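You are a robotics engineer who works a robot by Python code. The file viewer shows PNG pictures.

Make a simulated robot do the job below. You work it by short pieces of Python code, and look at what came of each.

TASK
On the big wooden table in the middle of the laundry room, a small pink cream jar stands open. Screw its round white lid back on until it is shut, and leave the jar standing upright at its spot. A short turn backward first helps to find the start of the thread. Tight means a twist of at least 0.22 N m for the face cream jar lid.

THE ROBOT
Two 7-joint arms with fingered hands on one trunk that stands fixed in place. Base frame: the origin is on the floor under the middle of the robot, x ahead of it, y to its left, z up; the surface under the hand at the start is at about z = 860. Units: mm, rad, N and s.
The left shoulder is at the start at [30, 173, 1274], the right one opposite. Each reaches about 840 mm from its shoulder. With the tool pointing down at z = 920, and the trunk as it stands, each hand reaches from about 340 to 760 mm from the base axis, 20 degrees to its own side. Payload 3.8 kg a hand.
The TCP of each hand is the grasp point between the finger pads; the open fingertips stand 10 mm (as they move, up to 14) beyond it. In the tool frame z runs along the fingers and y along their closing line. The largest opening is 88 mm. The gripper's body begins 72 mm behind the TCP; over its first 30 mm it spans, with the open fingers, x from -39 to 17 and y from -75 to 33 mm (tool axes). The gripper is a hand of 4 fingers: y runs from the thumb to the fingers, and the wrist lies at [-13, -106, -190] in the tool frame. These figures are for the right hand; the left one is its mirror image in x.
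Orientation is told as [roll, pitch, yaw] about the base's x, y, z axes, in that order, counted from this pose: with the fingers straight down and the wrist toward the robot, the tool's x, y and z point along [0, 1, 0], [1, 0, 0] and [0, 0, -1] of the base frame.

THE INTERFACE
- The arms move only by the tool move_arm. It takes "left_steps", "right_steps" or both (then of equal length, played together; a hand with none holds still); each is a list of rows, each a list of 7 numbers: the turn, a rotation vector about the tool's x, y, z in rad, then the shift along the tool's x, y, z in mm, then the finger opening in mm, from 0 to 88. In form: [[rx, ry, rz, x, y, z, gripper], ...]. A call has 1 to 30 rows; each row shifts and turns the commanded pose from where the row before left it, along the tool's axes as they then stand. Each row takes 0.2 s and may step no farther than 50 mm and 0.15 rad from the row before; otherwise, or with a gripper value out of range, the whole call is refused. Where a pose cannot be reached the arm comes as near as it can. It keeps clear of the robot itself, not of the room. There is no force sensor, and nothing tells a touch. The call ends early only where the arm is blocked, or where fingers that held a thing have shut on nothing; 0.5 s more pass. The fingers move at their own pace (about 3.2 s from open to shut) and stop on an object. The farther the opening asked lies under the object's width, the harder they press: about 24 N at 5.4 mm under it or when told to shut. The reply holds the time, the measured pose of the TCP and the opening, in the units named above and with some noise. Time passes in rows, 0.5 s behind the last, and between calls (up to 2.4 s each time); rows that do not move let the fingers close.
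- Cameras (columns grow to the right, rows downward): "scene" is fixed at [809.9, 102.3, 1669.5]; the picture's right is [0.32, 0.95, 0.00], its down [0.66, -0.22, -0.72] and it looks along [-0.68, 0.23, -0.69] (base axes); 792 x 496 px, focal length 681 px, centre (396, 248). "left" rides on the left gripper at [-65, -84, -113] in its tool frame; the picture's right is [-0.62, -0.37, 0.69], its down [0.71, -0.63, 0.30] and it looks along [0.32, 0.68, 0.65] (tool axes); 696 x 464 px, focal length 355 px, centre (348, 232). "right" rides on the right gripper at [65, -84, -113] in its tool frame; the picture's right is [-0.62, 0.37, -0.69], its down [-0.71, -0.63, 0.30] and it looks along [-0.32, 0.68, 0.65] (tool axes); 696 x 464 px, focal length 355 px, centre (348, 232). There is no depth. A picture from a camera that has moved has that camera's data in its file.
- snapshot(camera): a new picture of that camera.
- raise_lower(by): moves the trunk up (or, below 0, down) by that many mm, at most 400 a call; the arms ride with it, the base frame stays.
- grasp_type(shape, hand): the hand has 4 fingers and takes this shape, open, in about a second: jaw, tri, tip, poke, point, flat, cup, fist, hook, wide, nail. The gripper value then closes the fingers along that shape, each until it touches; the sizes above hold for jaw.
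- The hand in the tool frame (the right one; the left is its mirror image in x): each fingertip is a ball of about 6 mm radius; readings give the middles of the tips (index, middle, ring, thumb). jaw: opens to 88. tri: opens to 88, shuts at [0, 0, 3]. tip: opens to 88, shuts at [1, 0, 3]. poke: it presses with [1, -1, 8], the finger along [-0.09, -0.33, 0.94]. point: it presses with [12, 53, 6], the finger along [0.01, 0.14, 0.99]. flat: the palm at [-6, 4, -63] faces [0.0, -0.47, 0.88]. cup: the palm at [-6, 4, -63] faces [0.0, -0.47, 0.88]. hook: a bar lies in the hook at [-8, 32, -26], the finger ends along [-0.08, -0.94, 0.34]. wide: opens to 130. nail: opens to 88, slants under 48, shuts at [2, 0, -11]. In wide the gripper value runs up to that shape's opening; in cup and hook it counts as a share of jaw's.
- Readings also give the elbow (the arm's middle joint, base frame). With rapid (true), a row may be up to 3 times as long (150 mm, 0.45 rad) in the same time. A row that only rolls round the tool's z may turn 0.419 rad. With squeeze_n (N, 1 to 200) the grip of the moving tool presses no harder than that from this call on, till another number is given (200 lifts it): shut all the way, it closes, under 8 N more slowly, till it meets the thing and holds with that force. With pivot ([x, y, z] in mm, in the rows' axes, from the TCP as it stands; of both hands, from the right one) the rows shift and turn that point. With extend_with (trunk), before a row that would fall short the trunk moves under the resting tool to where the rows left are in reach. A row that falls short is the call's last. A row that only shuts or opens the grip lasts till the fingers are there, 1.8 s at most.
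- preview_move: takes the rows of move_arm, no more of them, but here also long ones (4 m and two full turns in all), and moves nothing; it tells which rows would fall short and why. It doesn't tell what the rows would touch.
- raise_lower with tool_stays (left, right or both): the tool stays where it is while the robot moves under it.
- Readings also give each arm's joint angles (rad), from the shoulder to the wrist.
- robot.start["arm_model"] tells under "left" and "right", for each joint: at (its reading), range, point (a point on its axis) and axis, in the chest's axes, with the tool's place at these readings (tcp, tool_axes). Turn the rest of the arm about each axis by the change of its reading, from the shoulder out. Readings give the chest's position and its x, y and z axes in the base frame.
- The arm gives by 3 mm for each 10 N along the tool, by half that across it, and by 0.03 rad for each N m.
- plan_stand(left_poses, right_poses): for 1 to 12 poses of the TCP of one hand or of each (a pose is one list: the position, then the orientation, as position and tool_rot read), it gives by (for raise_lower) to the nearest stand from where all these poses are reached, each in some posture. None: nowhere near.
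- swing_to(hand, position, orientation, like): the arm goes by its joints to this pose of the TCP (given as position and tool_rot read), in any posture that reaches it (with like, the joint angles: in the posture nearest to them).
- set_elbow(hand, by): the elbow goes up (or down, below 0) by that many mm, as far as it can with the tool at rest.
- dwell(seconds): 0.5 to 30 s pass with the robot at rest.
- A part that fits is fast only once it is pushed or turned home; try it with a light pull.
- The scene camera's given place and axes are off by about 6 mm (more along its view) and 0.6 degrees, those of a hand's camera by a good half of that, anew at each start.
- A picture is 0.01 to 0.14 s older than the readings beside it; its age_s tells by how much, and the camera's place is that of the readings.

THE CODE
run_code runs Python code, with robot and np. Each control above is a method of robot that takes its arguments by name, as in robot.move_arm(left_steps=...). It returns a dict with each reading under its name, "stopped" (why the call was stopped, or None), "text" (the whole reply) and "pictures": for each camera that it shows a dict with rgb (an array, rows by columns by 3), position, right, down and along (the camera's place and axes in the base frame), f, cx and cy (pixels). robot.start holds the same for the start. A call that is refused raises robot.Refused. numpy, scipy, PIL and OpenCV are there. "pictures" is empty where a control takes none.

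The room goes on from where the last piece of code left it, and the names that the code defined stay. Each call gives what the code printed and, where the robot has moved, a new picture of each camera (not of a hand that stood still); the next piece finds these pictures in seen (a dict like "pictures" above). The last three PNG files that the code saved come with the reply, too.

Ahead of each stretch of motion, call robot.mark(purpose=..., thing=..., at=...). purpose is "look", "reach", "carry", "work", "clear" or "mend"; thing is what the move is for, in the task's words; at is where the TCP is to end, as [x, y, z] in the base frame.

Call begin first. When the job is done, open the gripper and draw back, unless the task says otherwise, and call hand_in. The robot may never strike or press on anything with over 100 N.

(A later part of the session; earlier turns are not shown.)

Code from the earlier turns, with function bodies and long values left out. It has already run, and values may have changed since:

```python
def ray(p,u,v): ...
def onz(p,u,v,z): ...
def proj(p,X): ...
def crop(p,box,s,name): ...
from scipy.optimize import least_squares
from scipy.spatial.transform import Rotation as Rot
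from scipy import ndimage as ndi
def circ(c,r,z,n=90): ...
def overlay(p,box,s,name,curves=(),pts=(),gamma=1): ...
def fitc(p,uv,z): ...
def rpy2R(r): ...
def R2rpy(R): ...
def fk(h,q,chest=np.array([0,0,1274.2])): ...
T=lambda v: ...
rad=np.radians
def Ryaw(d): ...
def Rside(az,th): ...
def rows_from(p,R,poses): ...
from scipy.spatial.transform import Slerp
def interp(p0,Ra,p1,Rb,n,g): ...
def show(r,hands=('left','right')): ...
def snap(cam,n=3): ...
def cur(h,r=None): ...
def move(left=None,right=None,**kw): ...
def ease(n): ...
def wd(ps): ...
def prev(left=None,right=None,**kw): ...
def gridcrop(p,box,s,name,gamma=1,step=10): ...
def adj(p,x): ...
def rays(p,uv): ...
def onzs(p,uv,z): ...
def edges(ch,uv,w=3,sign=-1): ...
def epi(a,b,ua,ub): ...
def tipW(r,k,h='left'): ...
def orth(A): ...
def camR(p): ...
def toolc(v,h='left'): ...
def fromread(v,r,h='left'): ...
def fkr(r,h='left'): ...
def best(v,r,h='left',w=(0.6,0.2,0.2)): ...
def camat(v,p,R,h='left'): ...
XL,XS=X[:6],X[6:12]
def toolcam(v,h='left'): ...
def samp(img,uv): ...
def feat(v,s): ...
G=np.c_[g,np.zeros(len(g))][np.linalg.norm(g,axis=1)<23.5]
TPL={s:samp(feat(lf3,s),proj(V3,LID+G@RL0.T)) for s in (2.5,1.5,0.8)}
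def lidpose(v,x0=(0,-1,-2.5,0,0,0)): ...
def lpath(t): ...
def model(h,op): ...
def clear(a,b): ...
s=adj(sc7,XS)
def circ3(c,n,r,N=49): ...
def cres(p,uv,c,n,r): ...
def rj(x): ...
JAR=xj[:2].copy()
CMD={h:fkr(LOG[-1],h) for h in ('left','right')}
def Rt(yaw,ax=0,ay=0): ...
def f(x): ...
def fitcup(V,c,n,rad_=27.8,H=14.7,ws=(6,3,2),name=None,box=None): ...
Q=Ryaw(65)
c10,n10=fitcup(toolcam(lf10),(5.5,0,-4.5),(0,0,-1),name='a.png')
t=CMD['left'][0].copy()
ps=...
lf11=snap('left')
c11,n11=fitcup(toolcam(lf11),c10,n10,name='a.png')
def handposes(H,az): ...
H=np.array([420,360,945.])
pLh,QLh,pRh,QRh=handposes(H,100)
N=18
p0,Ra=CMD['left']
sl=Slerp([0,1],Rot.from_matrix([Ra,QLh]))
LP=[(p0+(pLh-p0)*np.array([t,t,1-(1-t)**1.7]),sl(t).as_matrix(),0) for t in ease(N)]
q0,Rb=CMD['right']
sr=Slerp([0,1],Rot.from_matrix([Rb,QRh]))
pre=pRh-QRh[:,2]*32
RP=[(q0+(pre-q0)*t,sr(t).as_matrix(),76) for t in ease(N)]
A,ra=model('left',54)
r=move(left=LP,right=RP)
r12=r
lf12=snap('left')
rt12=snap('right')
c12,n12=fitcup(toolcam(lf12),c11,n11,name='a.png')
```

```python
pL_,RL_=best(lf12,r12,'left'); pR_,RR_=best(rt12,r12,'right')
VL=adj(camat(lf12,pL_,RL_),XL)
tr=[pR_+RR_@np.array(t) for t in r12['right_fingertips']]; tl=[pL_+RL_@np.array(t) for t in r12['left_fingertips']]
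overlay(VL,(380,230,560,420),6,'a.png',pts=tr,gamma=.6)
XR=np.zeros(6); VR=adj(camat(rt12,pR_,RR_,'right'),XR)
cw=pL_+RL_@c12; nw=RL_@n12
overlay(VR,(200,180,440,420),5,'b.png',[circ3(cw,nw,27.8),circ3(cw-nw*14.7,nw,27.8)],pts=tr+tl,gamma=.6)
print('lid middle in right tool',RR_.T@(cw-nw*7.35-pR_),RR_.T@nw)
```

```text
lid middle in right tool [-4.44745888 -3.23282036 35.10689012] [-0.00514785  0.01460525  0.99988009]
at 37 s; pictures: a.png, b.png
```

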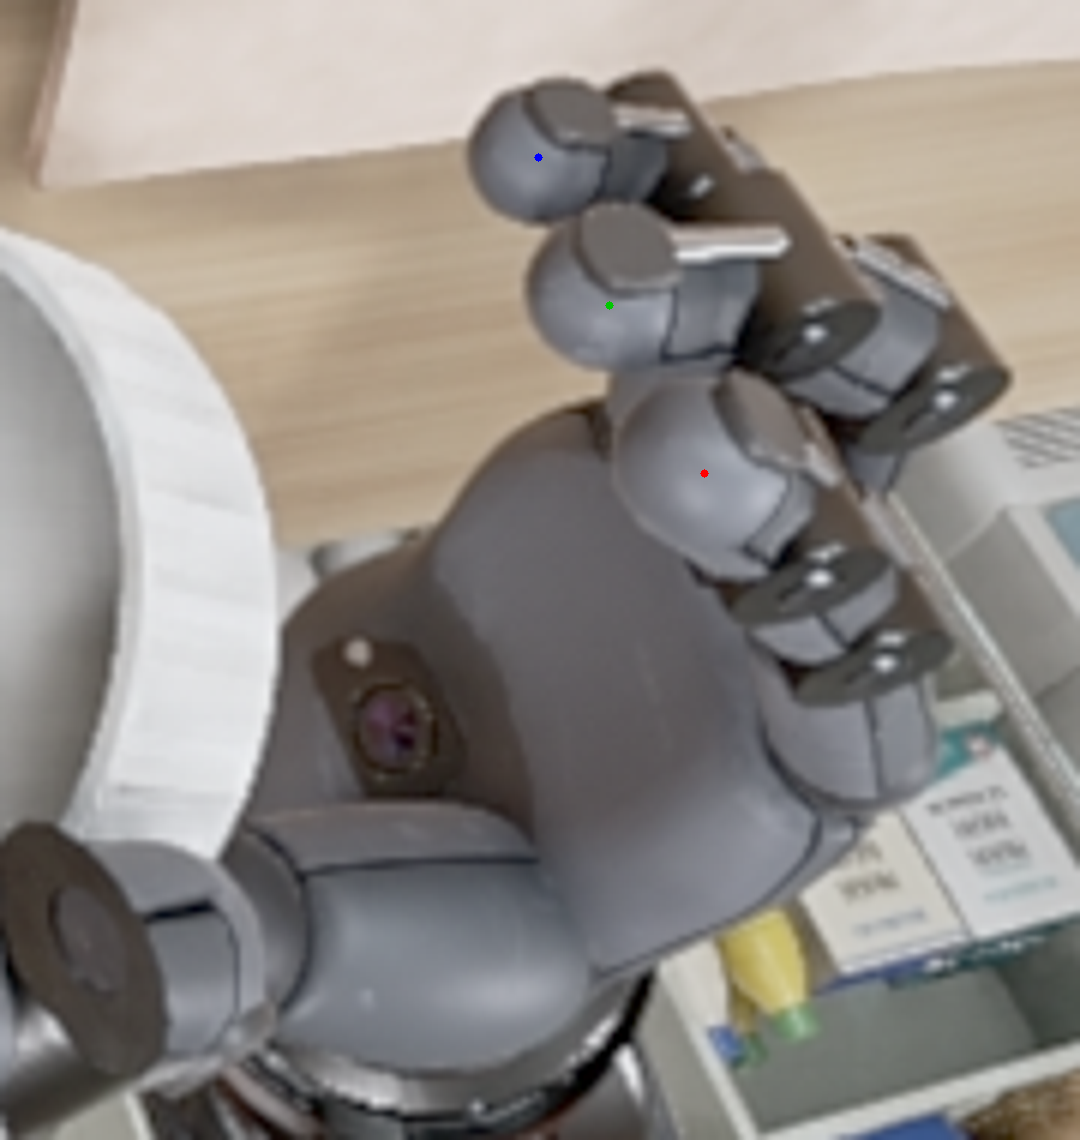

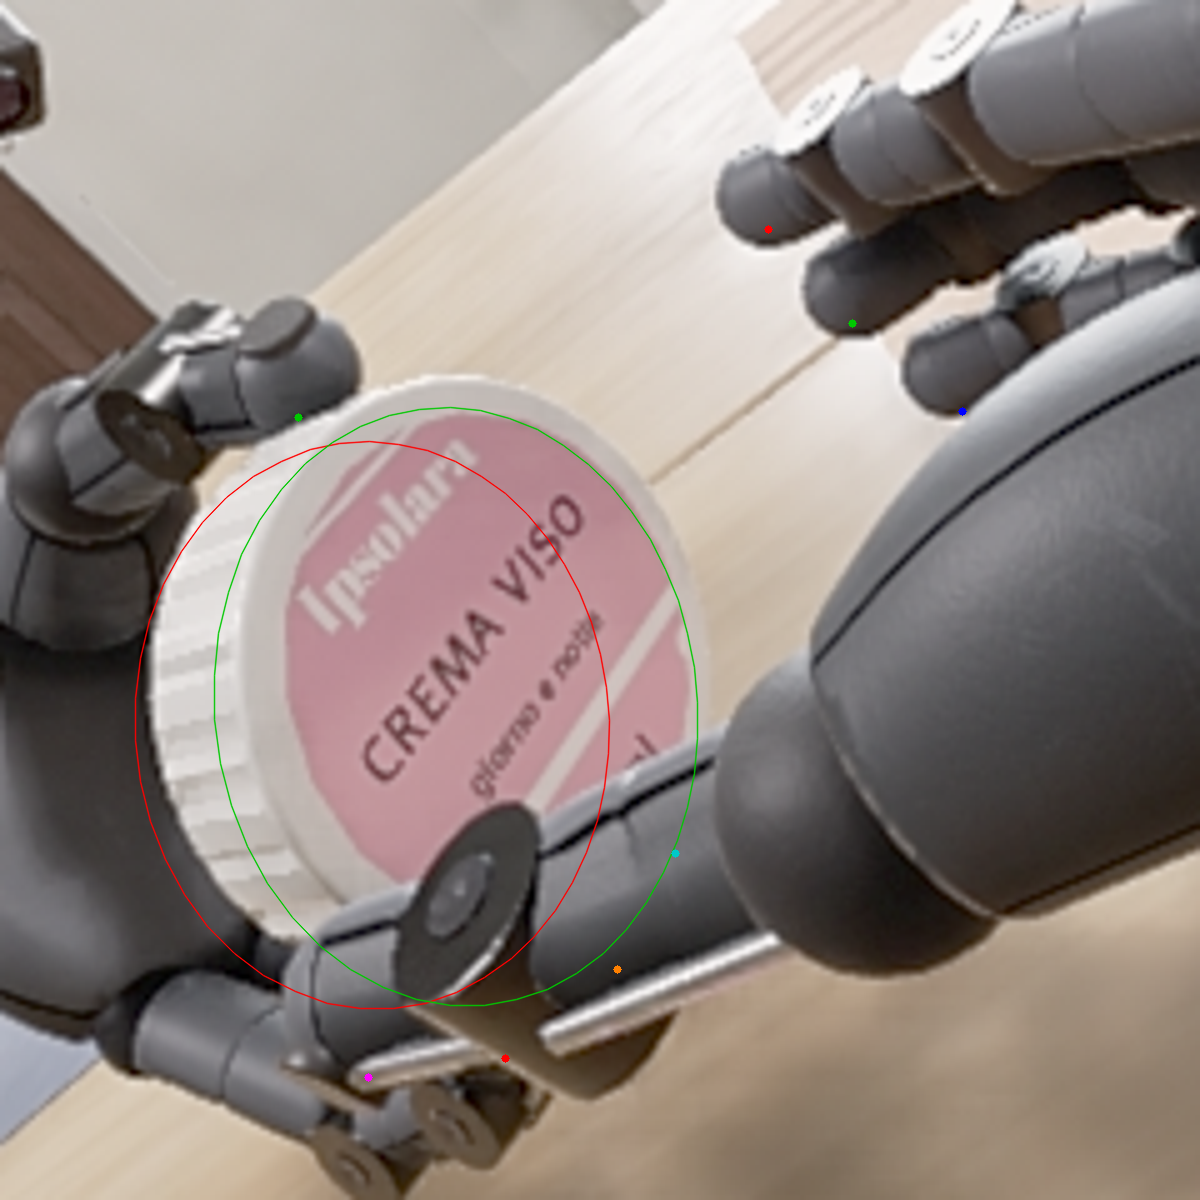

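```python
o=np.array([200,180])
pts=[(tr[0],(770,195),1),(tr[1],(856,288),1),(tr[2],(951,367),1),(tl[3],(298,362),1.5),(tr[3],(378,990),3)]
eT=np.array([(460,374),(560,405),(650,490),(700,600),(370,400),(280,520),(243,650),(265,800),(320,905)])/5+o
eB=np.array([(190,520),(155,620),(158,750),(200,860),(260,925)])/5+o
def f(x):
    V=adj(camat(rt12,pR_,RR_,'right'),x[:6]); d=x[6:9]
    return np.r_[x[:3]/4,x[3:6]/.007,d/.8,np.concatenate([(proj(V,a)-(np.array(u)/5+o))/w for a,u,w in pts]),cres(V,eT,cw+d-nw*14.7,nw,27.8),cres(V,eB,cw+d,nw,27.8)]
so=least_squares(f,np.zeros(9),x_scale=[1,1,1,.003,.003,.003,1,1,1]); print(so.x.round(4),so.fun.round(1)); XR=so.x[:6]
print('lid middle in right tool',RR_.T@(cw+so.x[6:9]-nw*7.35-pR_))
q0,Qr=CMD['right']; d=np.array([1.8,-0.5,32.2])
robot.mark(purpose='mend',thing='round white lid',at=[float(v) for v in q0+Qr@d])
ps=[(q0+Qr@(d*[min(1,2*t),min(1,2*t),t]),Qr,g) for t,g in ((.2,72),(.5,68),(.8,68),(1,68))]+[(q0+Qr@d,Qr,0)]
r=move(right=ps,squeeze_n=5); r13=r; show(r,['left'])
lf13=snap('left'); rt13=snap('right')
c13,n13=fitcup(toolcam(lf13),c12,n12,name='a.png')
d13,m13=fitcup(toolcam(rt13,'right'),(-5.8,-3,-4.5),(0,0,-1),name='b.png')
```

```text
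[-1.282   3.5976 -1.4005 -0.0026  0.0063 -0.0041 -0.5674 -1.1009 -1.6796] [-0.3  0.9 -0.4 -0.4  0.9 -0.6 -0.7 -1.4 -2.1 -0.1 -0.9 -0.9 -0.7  1.8  1.2  0.6  1.4 -0.1  1.4  0.9  0.3  0.2  0.2  0.  -3.2 -1.7 -0.3  2.   1.5  0.9  0.3
  0.5 -0.1]
lid middle in right tool [-6.13066111 -3.98523158 34.12939149]
t 39.6 stopped None chest [0.7, 0.1, 1194.0]
right [424.7, 358.7, 951.2] [89.73 -0.17  9.97] 53.0 [[4.0, 22.5, 4.3], [-9.7, 26.1, 3.2], [-22.6, 21.8, -0.2], [-0.2, -39.4, 2.4]] q [-0.557, 1.646, 0.047, 1.374, -0.534, -1.127, 1.426] elbow [300.1, 3.9, 1196.8]
t 39.6 stopped None chest [0.7, 0.1, 1194.0]
left [425.3, 362.5, 940.1] [  90.07   79.98 -169.54] 50.1 [[-4.9, 26.3, 3.3], [8.8, 28.4, 3.0], [22.5, 25.2, 0.2], [1.4, -35.6, 1.9]] q [-1.751, -1.377, -1.902, 1.237, 2.454, -1.452, -1.644] elbow [117.9, 478.7, 1135.1]
cup [ 6.82 -4.95 -5.38] [-0.009  0.009 -1.   ] n 44 9 med 0.22
cup [-5.99 -7.85 -9.16] [ 0.073  0.02  -0.997] n 22 22 med 0.23
at 40 s; pictures: scene, right, a.png, b.png
```

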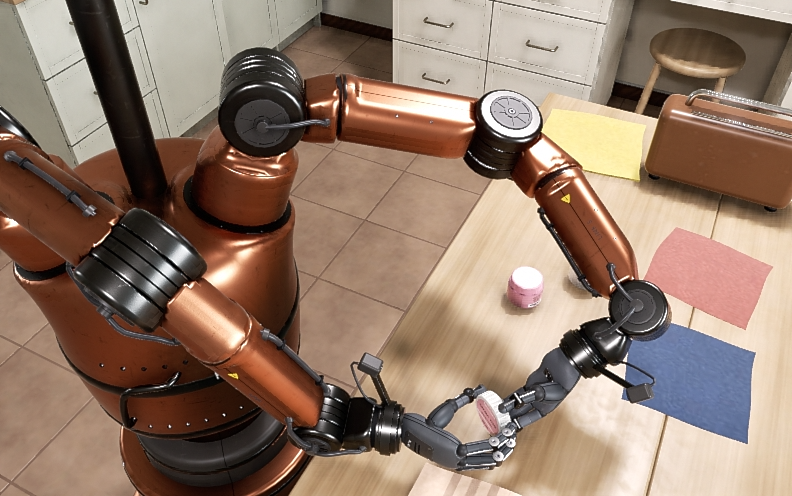

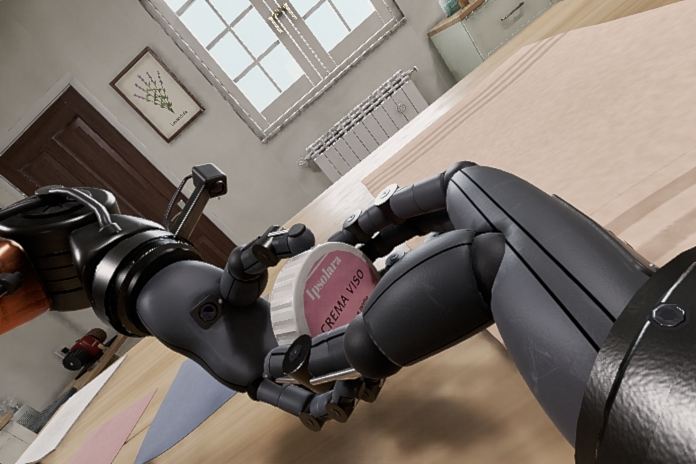

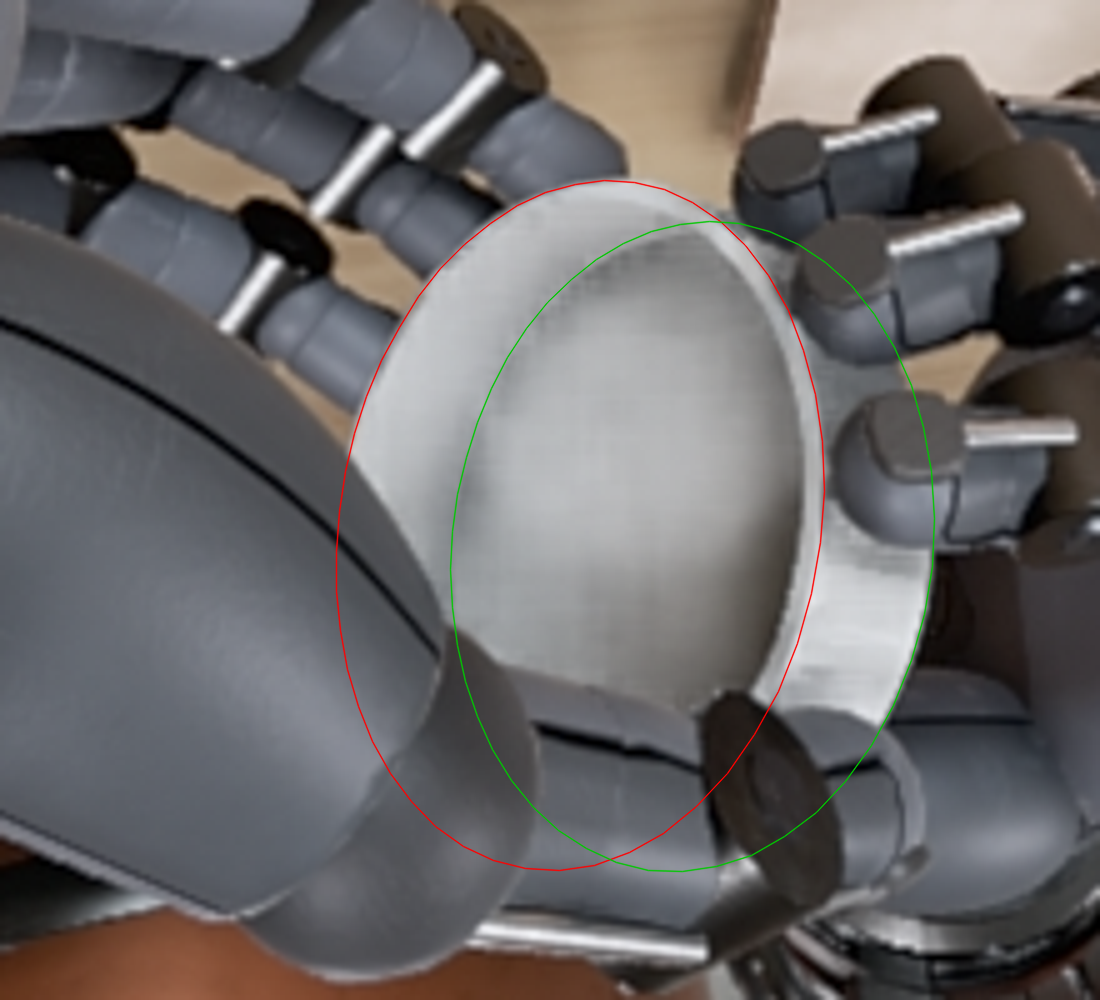

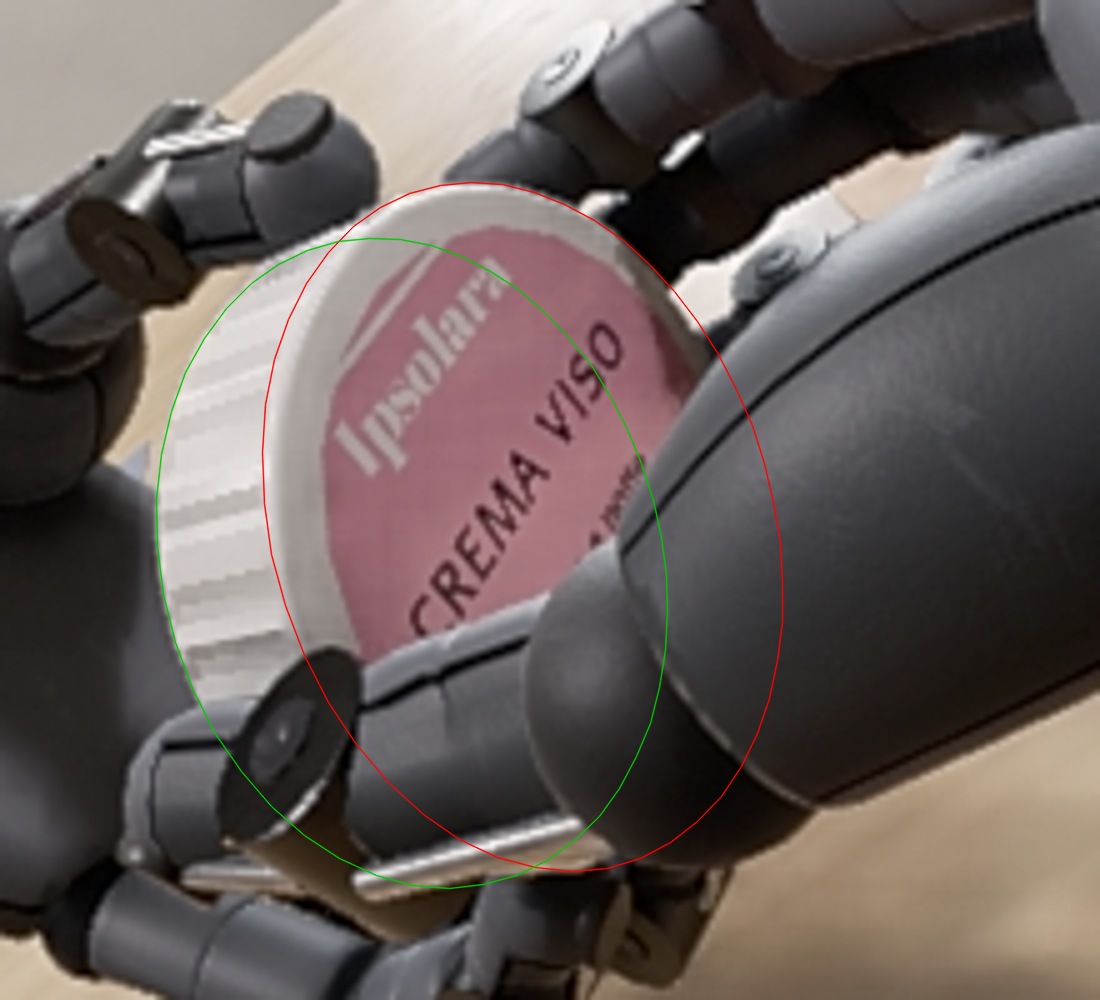

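```python
p0,Ql=CMD['left']
robot.mark(purpose='mend',thing='round white lid',at=[float(v) for v in p0-Ql[:,2]*35])
ps=[(p0,Ql,74)]+[(p0-Ql[:,2]*d,Ql,74) for d in (6,18,35)]
r=move(left=ps); r14=r; show(r,['right'])
lf14=snap('left'); rt14=snap('right')
pL_,RL_=best(lf14,r14,'left'); pR_,RR_=best(rt14,r14,'right')
c14,n14=fitcup(toolcam(lf14),c13+[0,0,35],n13,name='a.png')
print('top middle in right tool',RR_.T@(pL_+RL_@(c14-n14*14.7)-pR_),RR_.T@RL_@n14)
```

```text
t 41.5 stopped None chest [0.7, 0.2, 1194.0]
left [419.3, 396.8, 937.8] [  90.41   79.98 -169.31] 75.4 [[-4.7, 42.5, 4.0], [9.3, 43.2, 2.2], [23.4, 44.3, 0.2], [-0.5, -44.1, 3.5]] q [-1.768, -1.391, -1.888, 1.091, 2.445, -1.557, -1.714] elbow [127.6, 475.1, 1130.2]
t 41.5 stopped None chest [0.7, 0.2, 1194.0]
right [425.4, 357.7, 950.7] [89.55  0.   10.2 ] 53.0 [[4.0, 22.5, 4.3], [-9.7, 26.1, 3.2], [-22.6, 21.8, -0.2], [-0.2, -39.4, 2.4]] q [-0.557, 1.646, 0.047, 1.375, -0.532, -1.127, 1.424] elbow [301.4, 5.1, 1195.2]
cup [  5.22 -10.83  20.27] [ 0.049 -0.049 -0.998] n 54 1 med 0.12
top middle in right tool [-2.18973707 -0.55797634  3.4976131 ] [ 0.06279493 -0.04177236  0.99715188]
at 41 s; pictures: scene, left, a.png
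```

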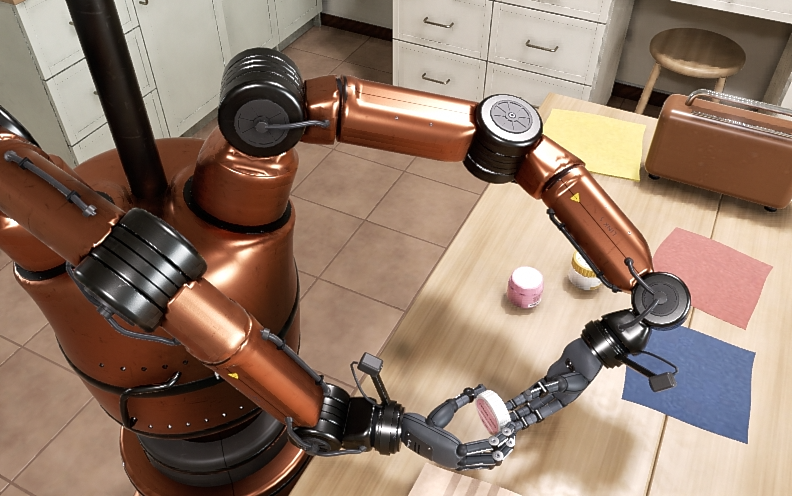

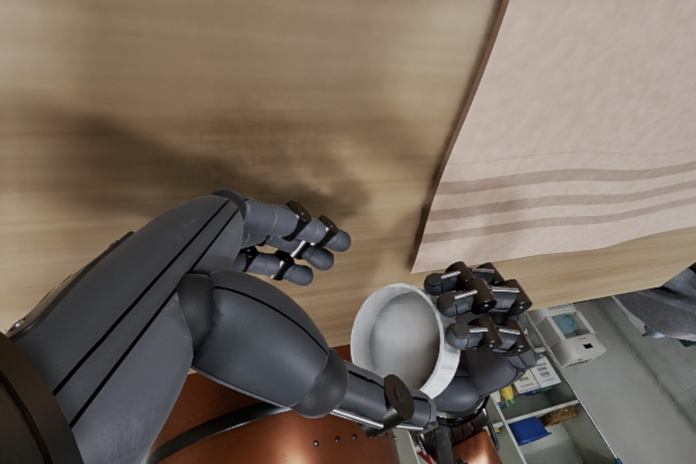

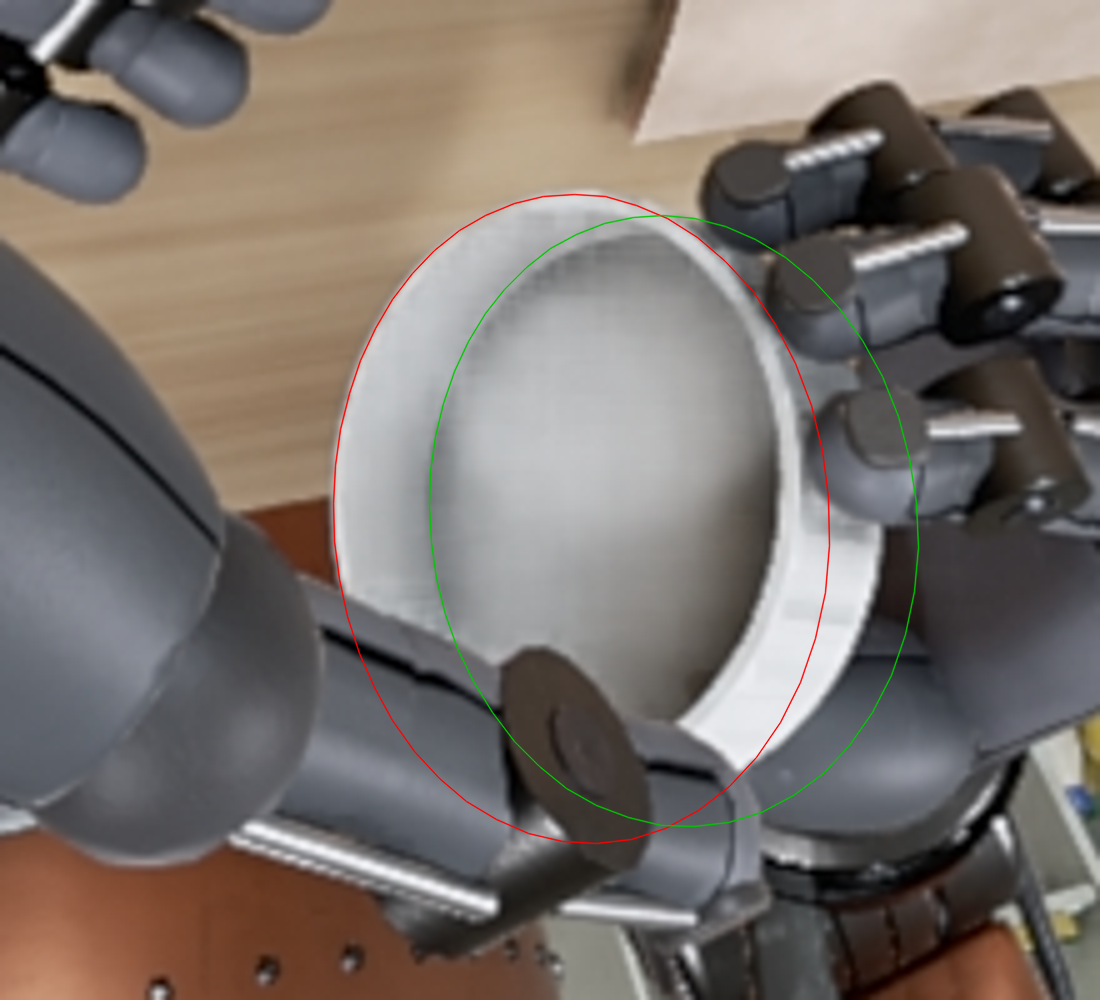

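```python
Vc=toolcam(lf14); u=proj(Vc,c14).astype(int); o=u-[110,100]
e1=np.array([(570,190),(470,225),(385,320),(335,450),(337,570),(660,210),(750,305),(797,450),(785,580),(740,685),(700,725)])/5+o
e2=np.array([(883,540),(865,630),(820,710),(750,768)])/5+o
def f(x):
    n=np.array([x[3],x[4],-1]); n/=np.linalg.norm(n)
    return np.r_[cres(Vc,e1,x[:3],n,27.8),cres(Vc,e2,x[:3]-n*14.7,n,27.8)]
so=least_squares(f,[6,-5,30,0,0]); print(so.x.round(3),np.abs(so.fun).max())
c14=so.x[:3]; n14=np.r_[so.x[3:],-1]; n14/=np.linalg.norm(n14)
print('top middle in right tool',RR_.T@(pL_+RL_@(c14-n14*14.7)-pR_),RR_.T@RL_@n14)
print('towel',onz(s,425,463,864),onz(s,520,495,864))
N=24
SPOT=np.array([380,350.]); QD=Ryaw(45); pD=np.r_[SPOT,871.5]-QD@np.array([-7,-7,0])
q0,Rb=CMD['right']; sr=Slerp([0,1],Rot.from_matrix([Rb,QD])); q1=pD+[0,0,8]
RP=[(q0+(q1-q0)*np.array([t,t,t**2]),sr(min(1,t*1.08)).as_matrix(),0) for t in ease(N)]
p0,Ra=CMD['left']; QW=Ryaw(260); pW=np.array([385,505,925.])
rv=Rot.from_matrix(Ra.T@QW).as_rotvec(); print(rv,np.linalg.norm(rv))
LP=[(p0+(pW-p0)*np.array([1-(1-t)**1.6,1-(1-t)**1.6,t**2]),Ra@Rot.from_rotvec(rv*t).as_matrix(),74) for t in np.linspace(0,1,N+1)[1:]]
print(wd(LP)); print([clear(a,(b[0],b[1],54)) for a,b in zip(LP,RP)])
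A,ra=model('left',74); print([int(((a[0]+A@a[1].T)[:,2]-ra).min()) for a in LP])
prev(left=LP,right=RP)
prev(left=LP[3::4]+[((380,350,872),QW,0),((184,524,930),QW,0)]+[((184,524,903),Ryaw(a),0) for a in [310]+list(range(280,-190,-25))])
```

```text
[ 8.603 -4.725 26.742 -0.005  0.033] 0.7795398275875774
top middle in right tool [-6.32712439 -5.50976995 -2.98979893] [-0.02757271 -0.00300755  0.99961528]
towel [412.73338616 272.37924286 864.        ] [489.97946087 370.6162733  864.        ]
[-0.1738624  -1.98725628 -1.92687451] 2.773492570857111
[565, 561, 558, 555, 552, 549, 546, 544, 542, 541, 540, 540, 541, 542, 544, 546, 549, 553, 558, 563, 568, 574, 580, 586]
[(37, 895), (40, 902), (44, 911), (49, 920), (54, 922), (59, 922), (65, 922), (70, 921), (73, 920), (76, 919), (77, 917), (74, 915), (72, 912), (70, 909), (68, 906), (67, 903), (66, 898), (64, 894), (62, 889), (58, 885), (53, 881), (51, 876), (50, 872), (49, 869)]
[883, 886, 887, 889, 890, 893, 895, 897, 898, 900, 902, 904, 906, 907, 909, 911, 912, 913, 914, 915, 916, 916, 916, 915]
every row is in reach
left fingertips at the last pose, as now bent (base frame): [[373.0, 463.0, 921.0], [387.0, 461.0, 922.0], [400.0, 457.0, 925.0], [393.0, 548.0, 922.0]]
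right fingertips at the last pose, as now bent (base frame): [[393.0, 379.0, 875.0], [405.0, 372.0, 875.0], [412.0, 359.0, 879.0], [352.0, 332.0, 876.0]]
every row is in reach
left fingertips at the last pose, as now bent (base frame): [[141.0, 520.0, 899.0], [144.0, 506.0, 900.0], [145.0, 492.0, 903.0], [228.0, 531.0, 900.0]]
at 41 s; pictures: scene
```

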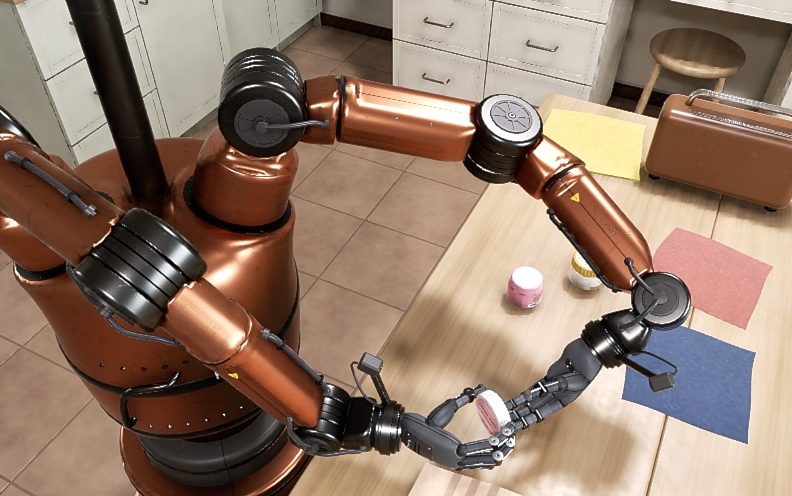

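```python
pD[2]=871
robot.mark(purpose='mend',thing='round white lid',at=[float(v) for v in pD])
r=move(left=LP+[LP[-1]]*2,right=RP+[(pD+[0,0,3],QD,0),(pD,QD,0)]); r15=r
lf15=snap('left'); rt15=snap('right'); sc15=snap('scene')
for h,v in (('left',lf15),('right',rt15)): print(h,CMD[h][0].round(1),fkr(r,h)[0].round(1),toolc(v,h)[0].round(1))
V15=adj(camat(lf15,*best(lf15,r15)),XL); u=proj(V15,[380,350,868]).astype(int); print(u)
overlay(V15,(u[0]-70,u[1]-60,u[0]+70,u[1]+60),8,'a.png',[circ(SPOT,27.8,875),circ(SPOT,27.8,860.3)],gamma=.8)
```

```text
t 47.1 stopped None chest [-0.3, 0.2, 1195.2]
left [386.3, 504.3, 924.7] [  0.     0.   -99.98] 75.4 [[-4.7, 42.5, 4.0], [9.3, 43.2, 2.2], [23.4, 44.3, 0.2], [-0.5, -44.1, 3.5]] q [-1.911, -1.201, -2.098, 0.934, 2.4, -1.632, 0.955] elbow [162.8, 469.8, 1195.1]
right [380.1, 360.9, 870.6] [ 0.4   0.11 44.92] 50.9 [[4.5, 21.6, 3.4], [-9.4, 24.4, 2.8], [-22.6, 21.8, -0.2], [-0.1, -40.3, 3.3]] q [-1.103, 1.548, -0.281, 1.223, -0.761, 0.082, 1.03] elbow [182.8, 102.0, 1270.1]
left [385. 505. 925.] [384.9 503.5 924.6] [383.2 502.7 924.8]
right [380.  359.9 871. ] [378.9 360.4 870.7] [379.5 362.1 868.5]
[320 199]
at 47 s; pictures: scene, right, left, a.png
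```

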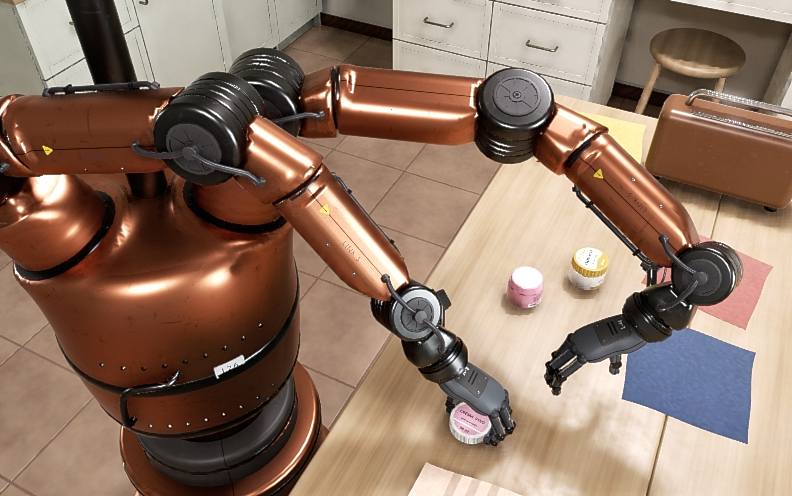

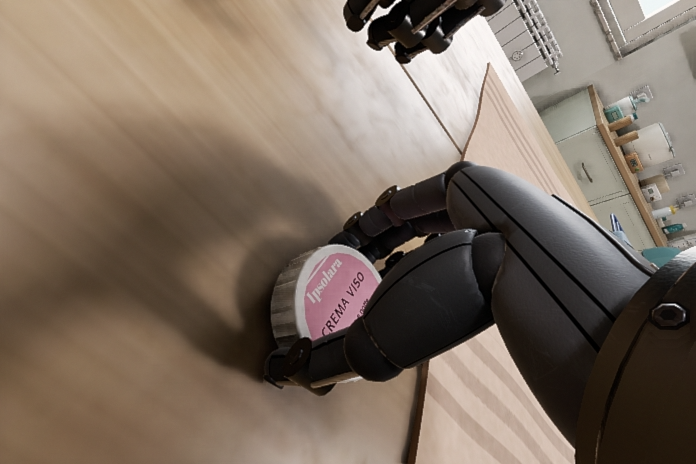

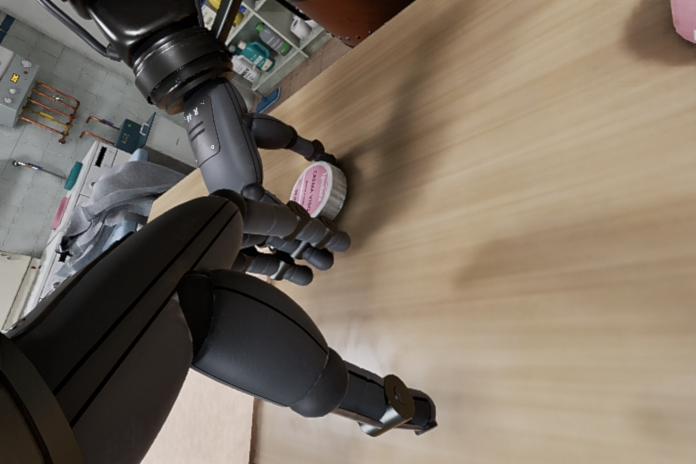

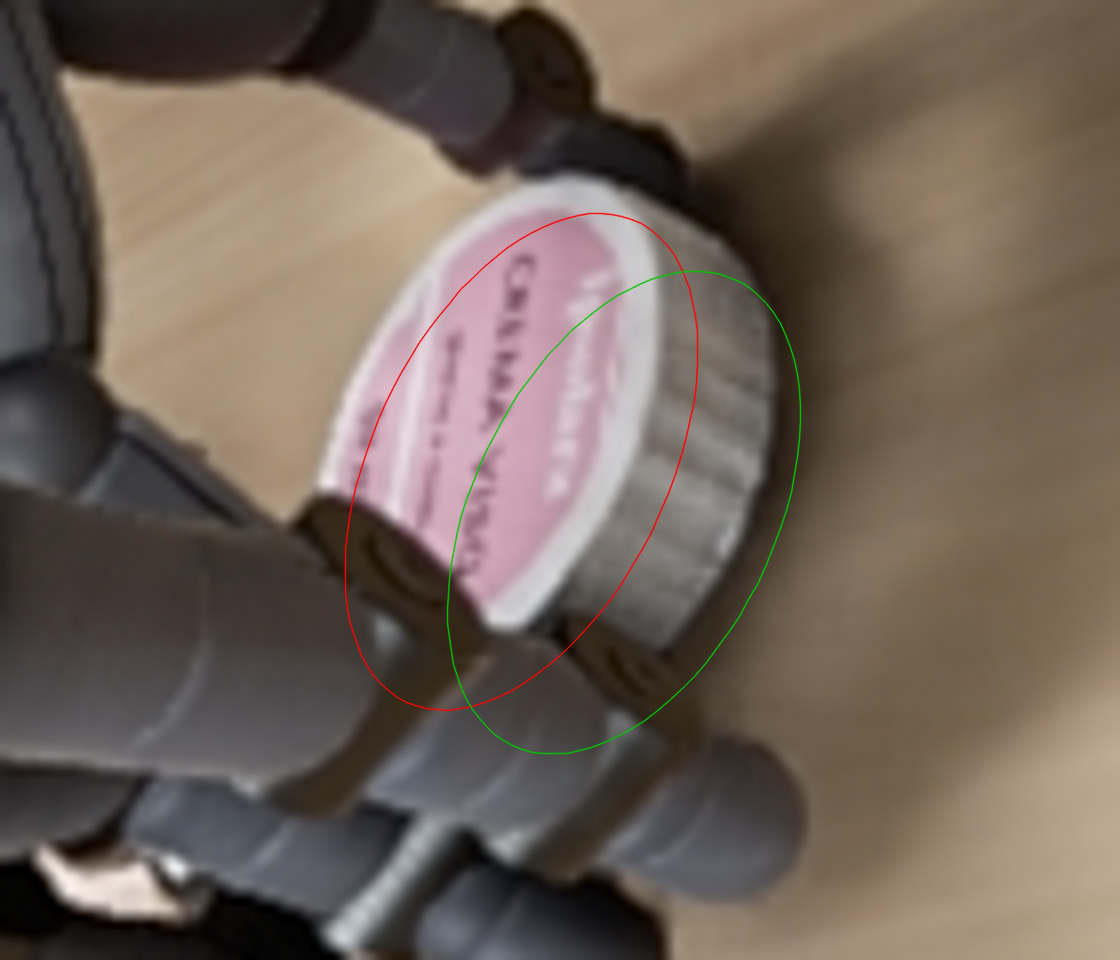

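```python
QR=Rside(112,10); HOLD=np.r_[JAR,911]; PRE=HOLD-QR[:,2]*85; print(PRE)
q0,Rb=CMD['right']; sr=Slerp([0,1],Rot.from_matrix([Rb,QR]))
RP=[(q0,Rb,84),(q0+[0,0,7],Rb,84),(q0+[0,0,20],Rb,84)]
q1=q0+[0,0,20]
for t in ease(15):
    q=q1+(PRE-q1)*np.array([1-(1-t)**1.3,t**1.8,1-(1-t)**3]); q[2]+=8*np.sin(np.pi*t)
    RP.append((q,sr(t).as_matrix(),84))
p0,Ra=CMD['left']; QW=Ryaw(260); pG=np.r_[379,349.5,902]-QW@np.array([6,-3,0])
LP=[(p0,Ra,74)]*9+[(p0+(pG-p0)*np.array([t,t,t**2]),QW,74) for t in ease(11)]
RP+=[RP[-1]]*2
print([clear(a,b) for a,b in zip(LP,RP)]); prev(left=LP,right=RP)
```

```text
[215.81966768 446.46981184 925.7600951 ]
[(50, 861), (48, 868), (45, 881), (43, 885), (42, 890), (42, 896), (42, 901), (44, 905), (46, 908), (42, 909), (38, 910), (35, 909), (37, 907), (49, 904), (61, 901), (70, 899), (79, 896), (79, 895), (73, 895), (68, 895)]
every row is in reach
left fingertips at the last pose, as now bent (base frame): [[361.0, 305.0, 898.0], [375.0, 303.0, 899.0], [388.0, 300.0, 902.0], [381.0, 390.0, 899.0]]
right fingertips at the last pose, as now bent (base frame): [[235.0, 458.0, 929.0], [239.0, 457.0, 916.0], [238.0, 451.0, 903.0], [178.0, 434.0, 925.0]]
at 47 s; pictures: scene
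```

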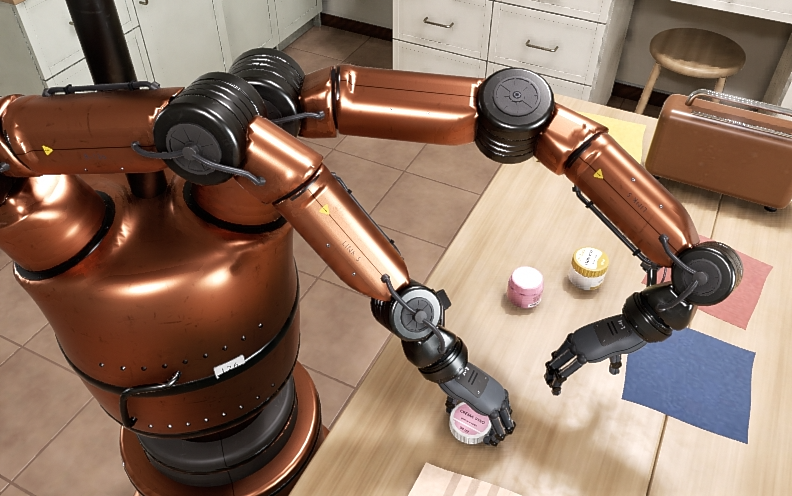

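```python
robot.mark(purpose='mend',thing='round white lid',at=[float(pG[0]),float(pG[1]),871])
r=move(left=LP,right=RP); r16=r
lf16=snap('left'); rt16=snap('right'); sc16=snap('scene')
for h,v in (('left',lf16),('right',rt16)): print(h,CMD[h][0].round(1),fkr(r,h)[0].round(1),toolc(v,h)[0].round(1))
print([l for l in r['text'].split('\n') if 'reach' in l or 'allow' in l])
V16=adj(camat(lf16,*best(lf16,r16)),XL)
c16,n16=fitcup(V16,(379,349.5,875.5),(0,0,1),name='a.png')
```

```text
t 52.3 stopped None chest [-0.2, 0.2, 1195.1]
left [372.8, 347.5, 901.2] [  0.     0.   -99.98] 75.4 [[-4.7, 42.5, 4.0], [9.3, 43.2, 2.2], [23.4, 44.3, 0.2], [-0.5, -44.1, 3.5]] q [-1.805, -1.138, -2.063, 1.637, 2.342, -1.201, 1.363] elbow [127.5, 481.6, 1209.2]
right [217.4, 446.1, 925.8] [79.76  0.29 22.  ] 79.4 [[5.0, 47.6, 2.8], [-8.8, 47.5, 3.1], [-23.3, 48.4, 0.3], [0.5, -47.2, 2.4]] q [-1.105, 1.688, -0.03, 1.51, -0.171, -1.152, 1.384] elbow [171.4, 117.9, 1221.6]
left [372.6 347.6 902. ] [372.3 347.4 902.9] [372.9 346.6 901. ]
right [215.8 446.5 925.8] [216.1 445.9 925.4] [217.1 446.3 926.5]
["left joints allow a turn about the tool's z of: [6.283, -1.222]", "right joints allow a turn about the tool's z of: [2.443, -1.222]"]
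cup [379.17 349.06 877.55] [0.01  0.001 1.   ] n 74 9 med 0.13
at 52 s; pictures: scene, right, left, a.png
```

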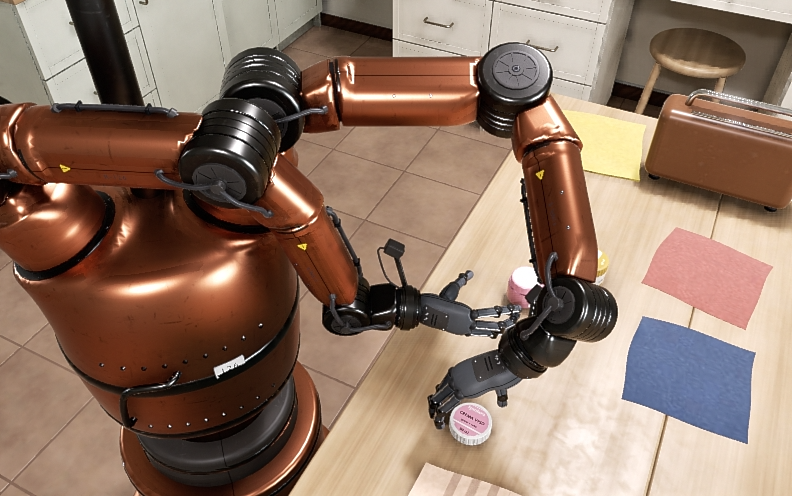

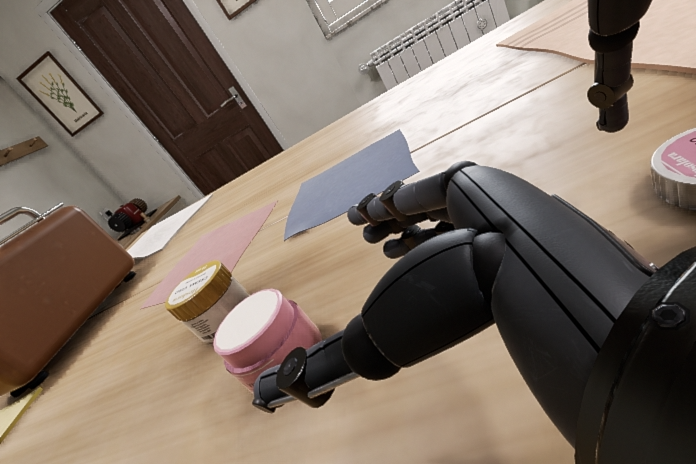

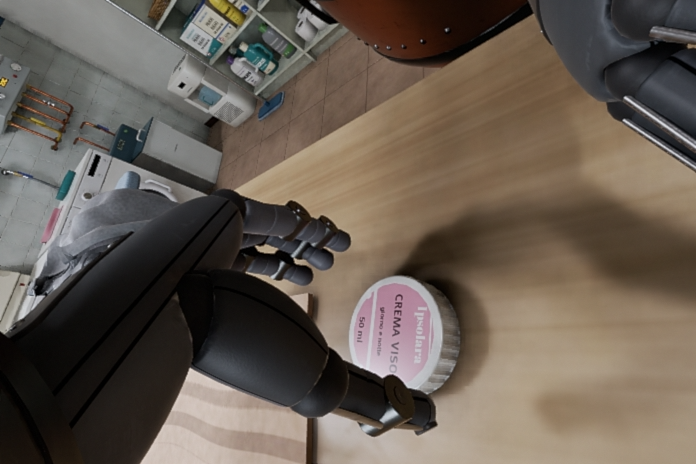

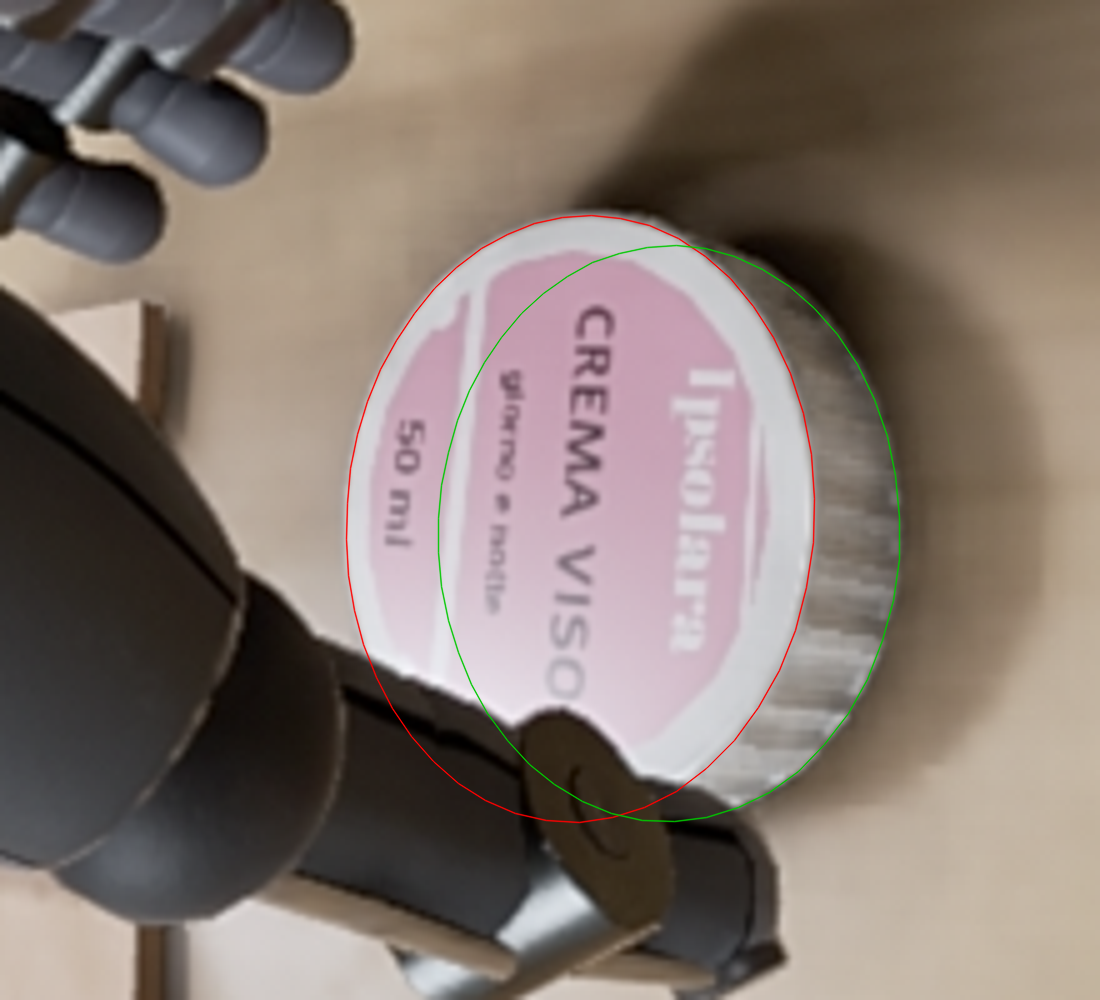

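```python
t=np.array([373.2,346.1,871.3]); Q=Ryaw(260)
robot.mark(purpose='reach',thing='round white lid',at=[float(v) for v in t])
ps=[(t+[-.2,.6,24],Q,70),(t+[0,0,13],Q,70),(t+[0,0,4],Q,70),(t,Q,70),(t,Q,0)]
r=move(left=ps,squeeze_n=5); r17=r
lf17=snap('left'); print(fkr(r)[0])
c17,n17=fitcup(toolcam(lf17),(6,-4,-4.5),(0,0,-1),name='a.png')
def lidsearch(v,c):
    cm=toolcam(v); F=feat(v,2.5); bestv=[]
    dark=ndi.binary_dilation(ndi.binary_opening(v['rgb'][...,0]<110,iterations=4),iterations=5).astype(float)
    for a in range(-180,180,3):
        uv=proj(cm,c+G@Rot.from_rotvec([0,0,rad(a)]).as_matrix().T); ok=samp(dark,uv)<.1
        bestv.append((np.corrcoef(samp(F,uv)[ok],TPL[2.5][ok])[0,1],a))
    cc,a=max(bestv); return lidpose(v,[*c,0,0,rad(a)])
x17=lidsearch(lf17,c17); print(Rot.from_rotvec(x17[3:]).as_matrix()[:,2])
```

```text
t 54.9 stopped None chest [-0.3, 0.2, 1195.1]
left [374.0, 345.1, 869.8] [  0.     0.   -99.98] 51.2 [[-5.4, 29.1, 3.9], [8.8, 32.3, 4.2], [23.0, 27.5, 0.7], [-0.2, -34.3, 2.6]] q [-1.819, -1.201, -2.1, 1.6, 2.299, -1.176, 1.346] elbow [134.1, 479.8, 1188.2]
[373.12393501 345.93937828 872.3770179 ]
cup [ 6.06  1.07 -2.96] [-0.034  0.01  -0.999] n 49 0 med 0.16
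lid in tool [34.99 31.27 37.85] [-28.19  -5.35 -73.38] corr 0.26
[0.20179241 0.40194006 0.89315397]
at 55 s; pictures: scene, left, a.png
```

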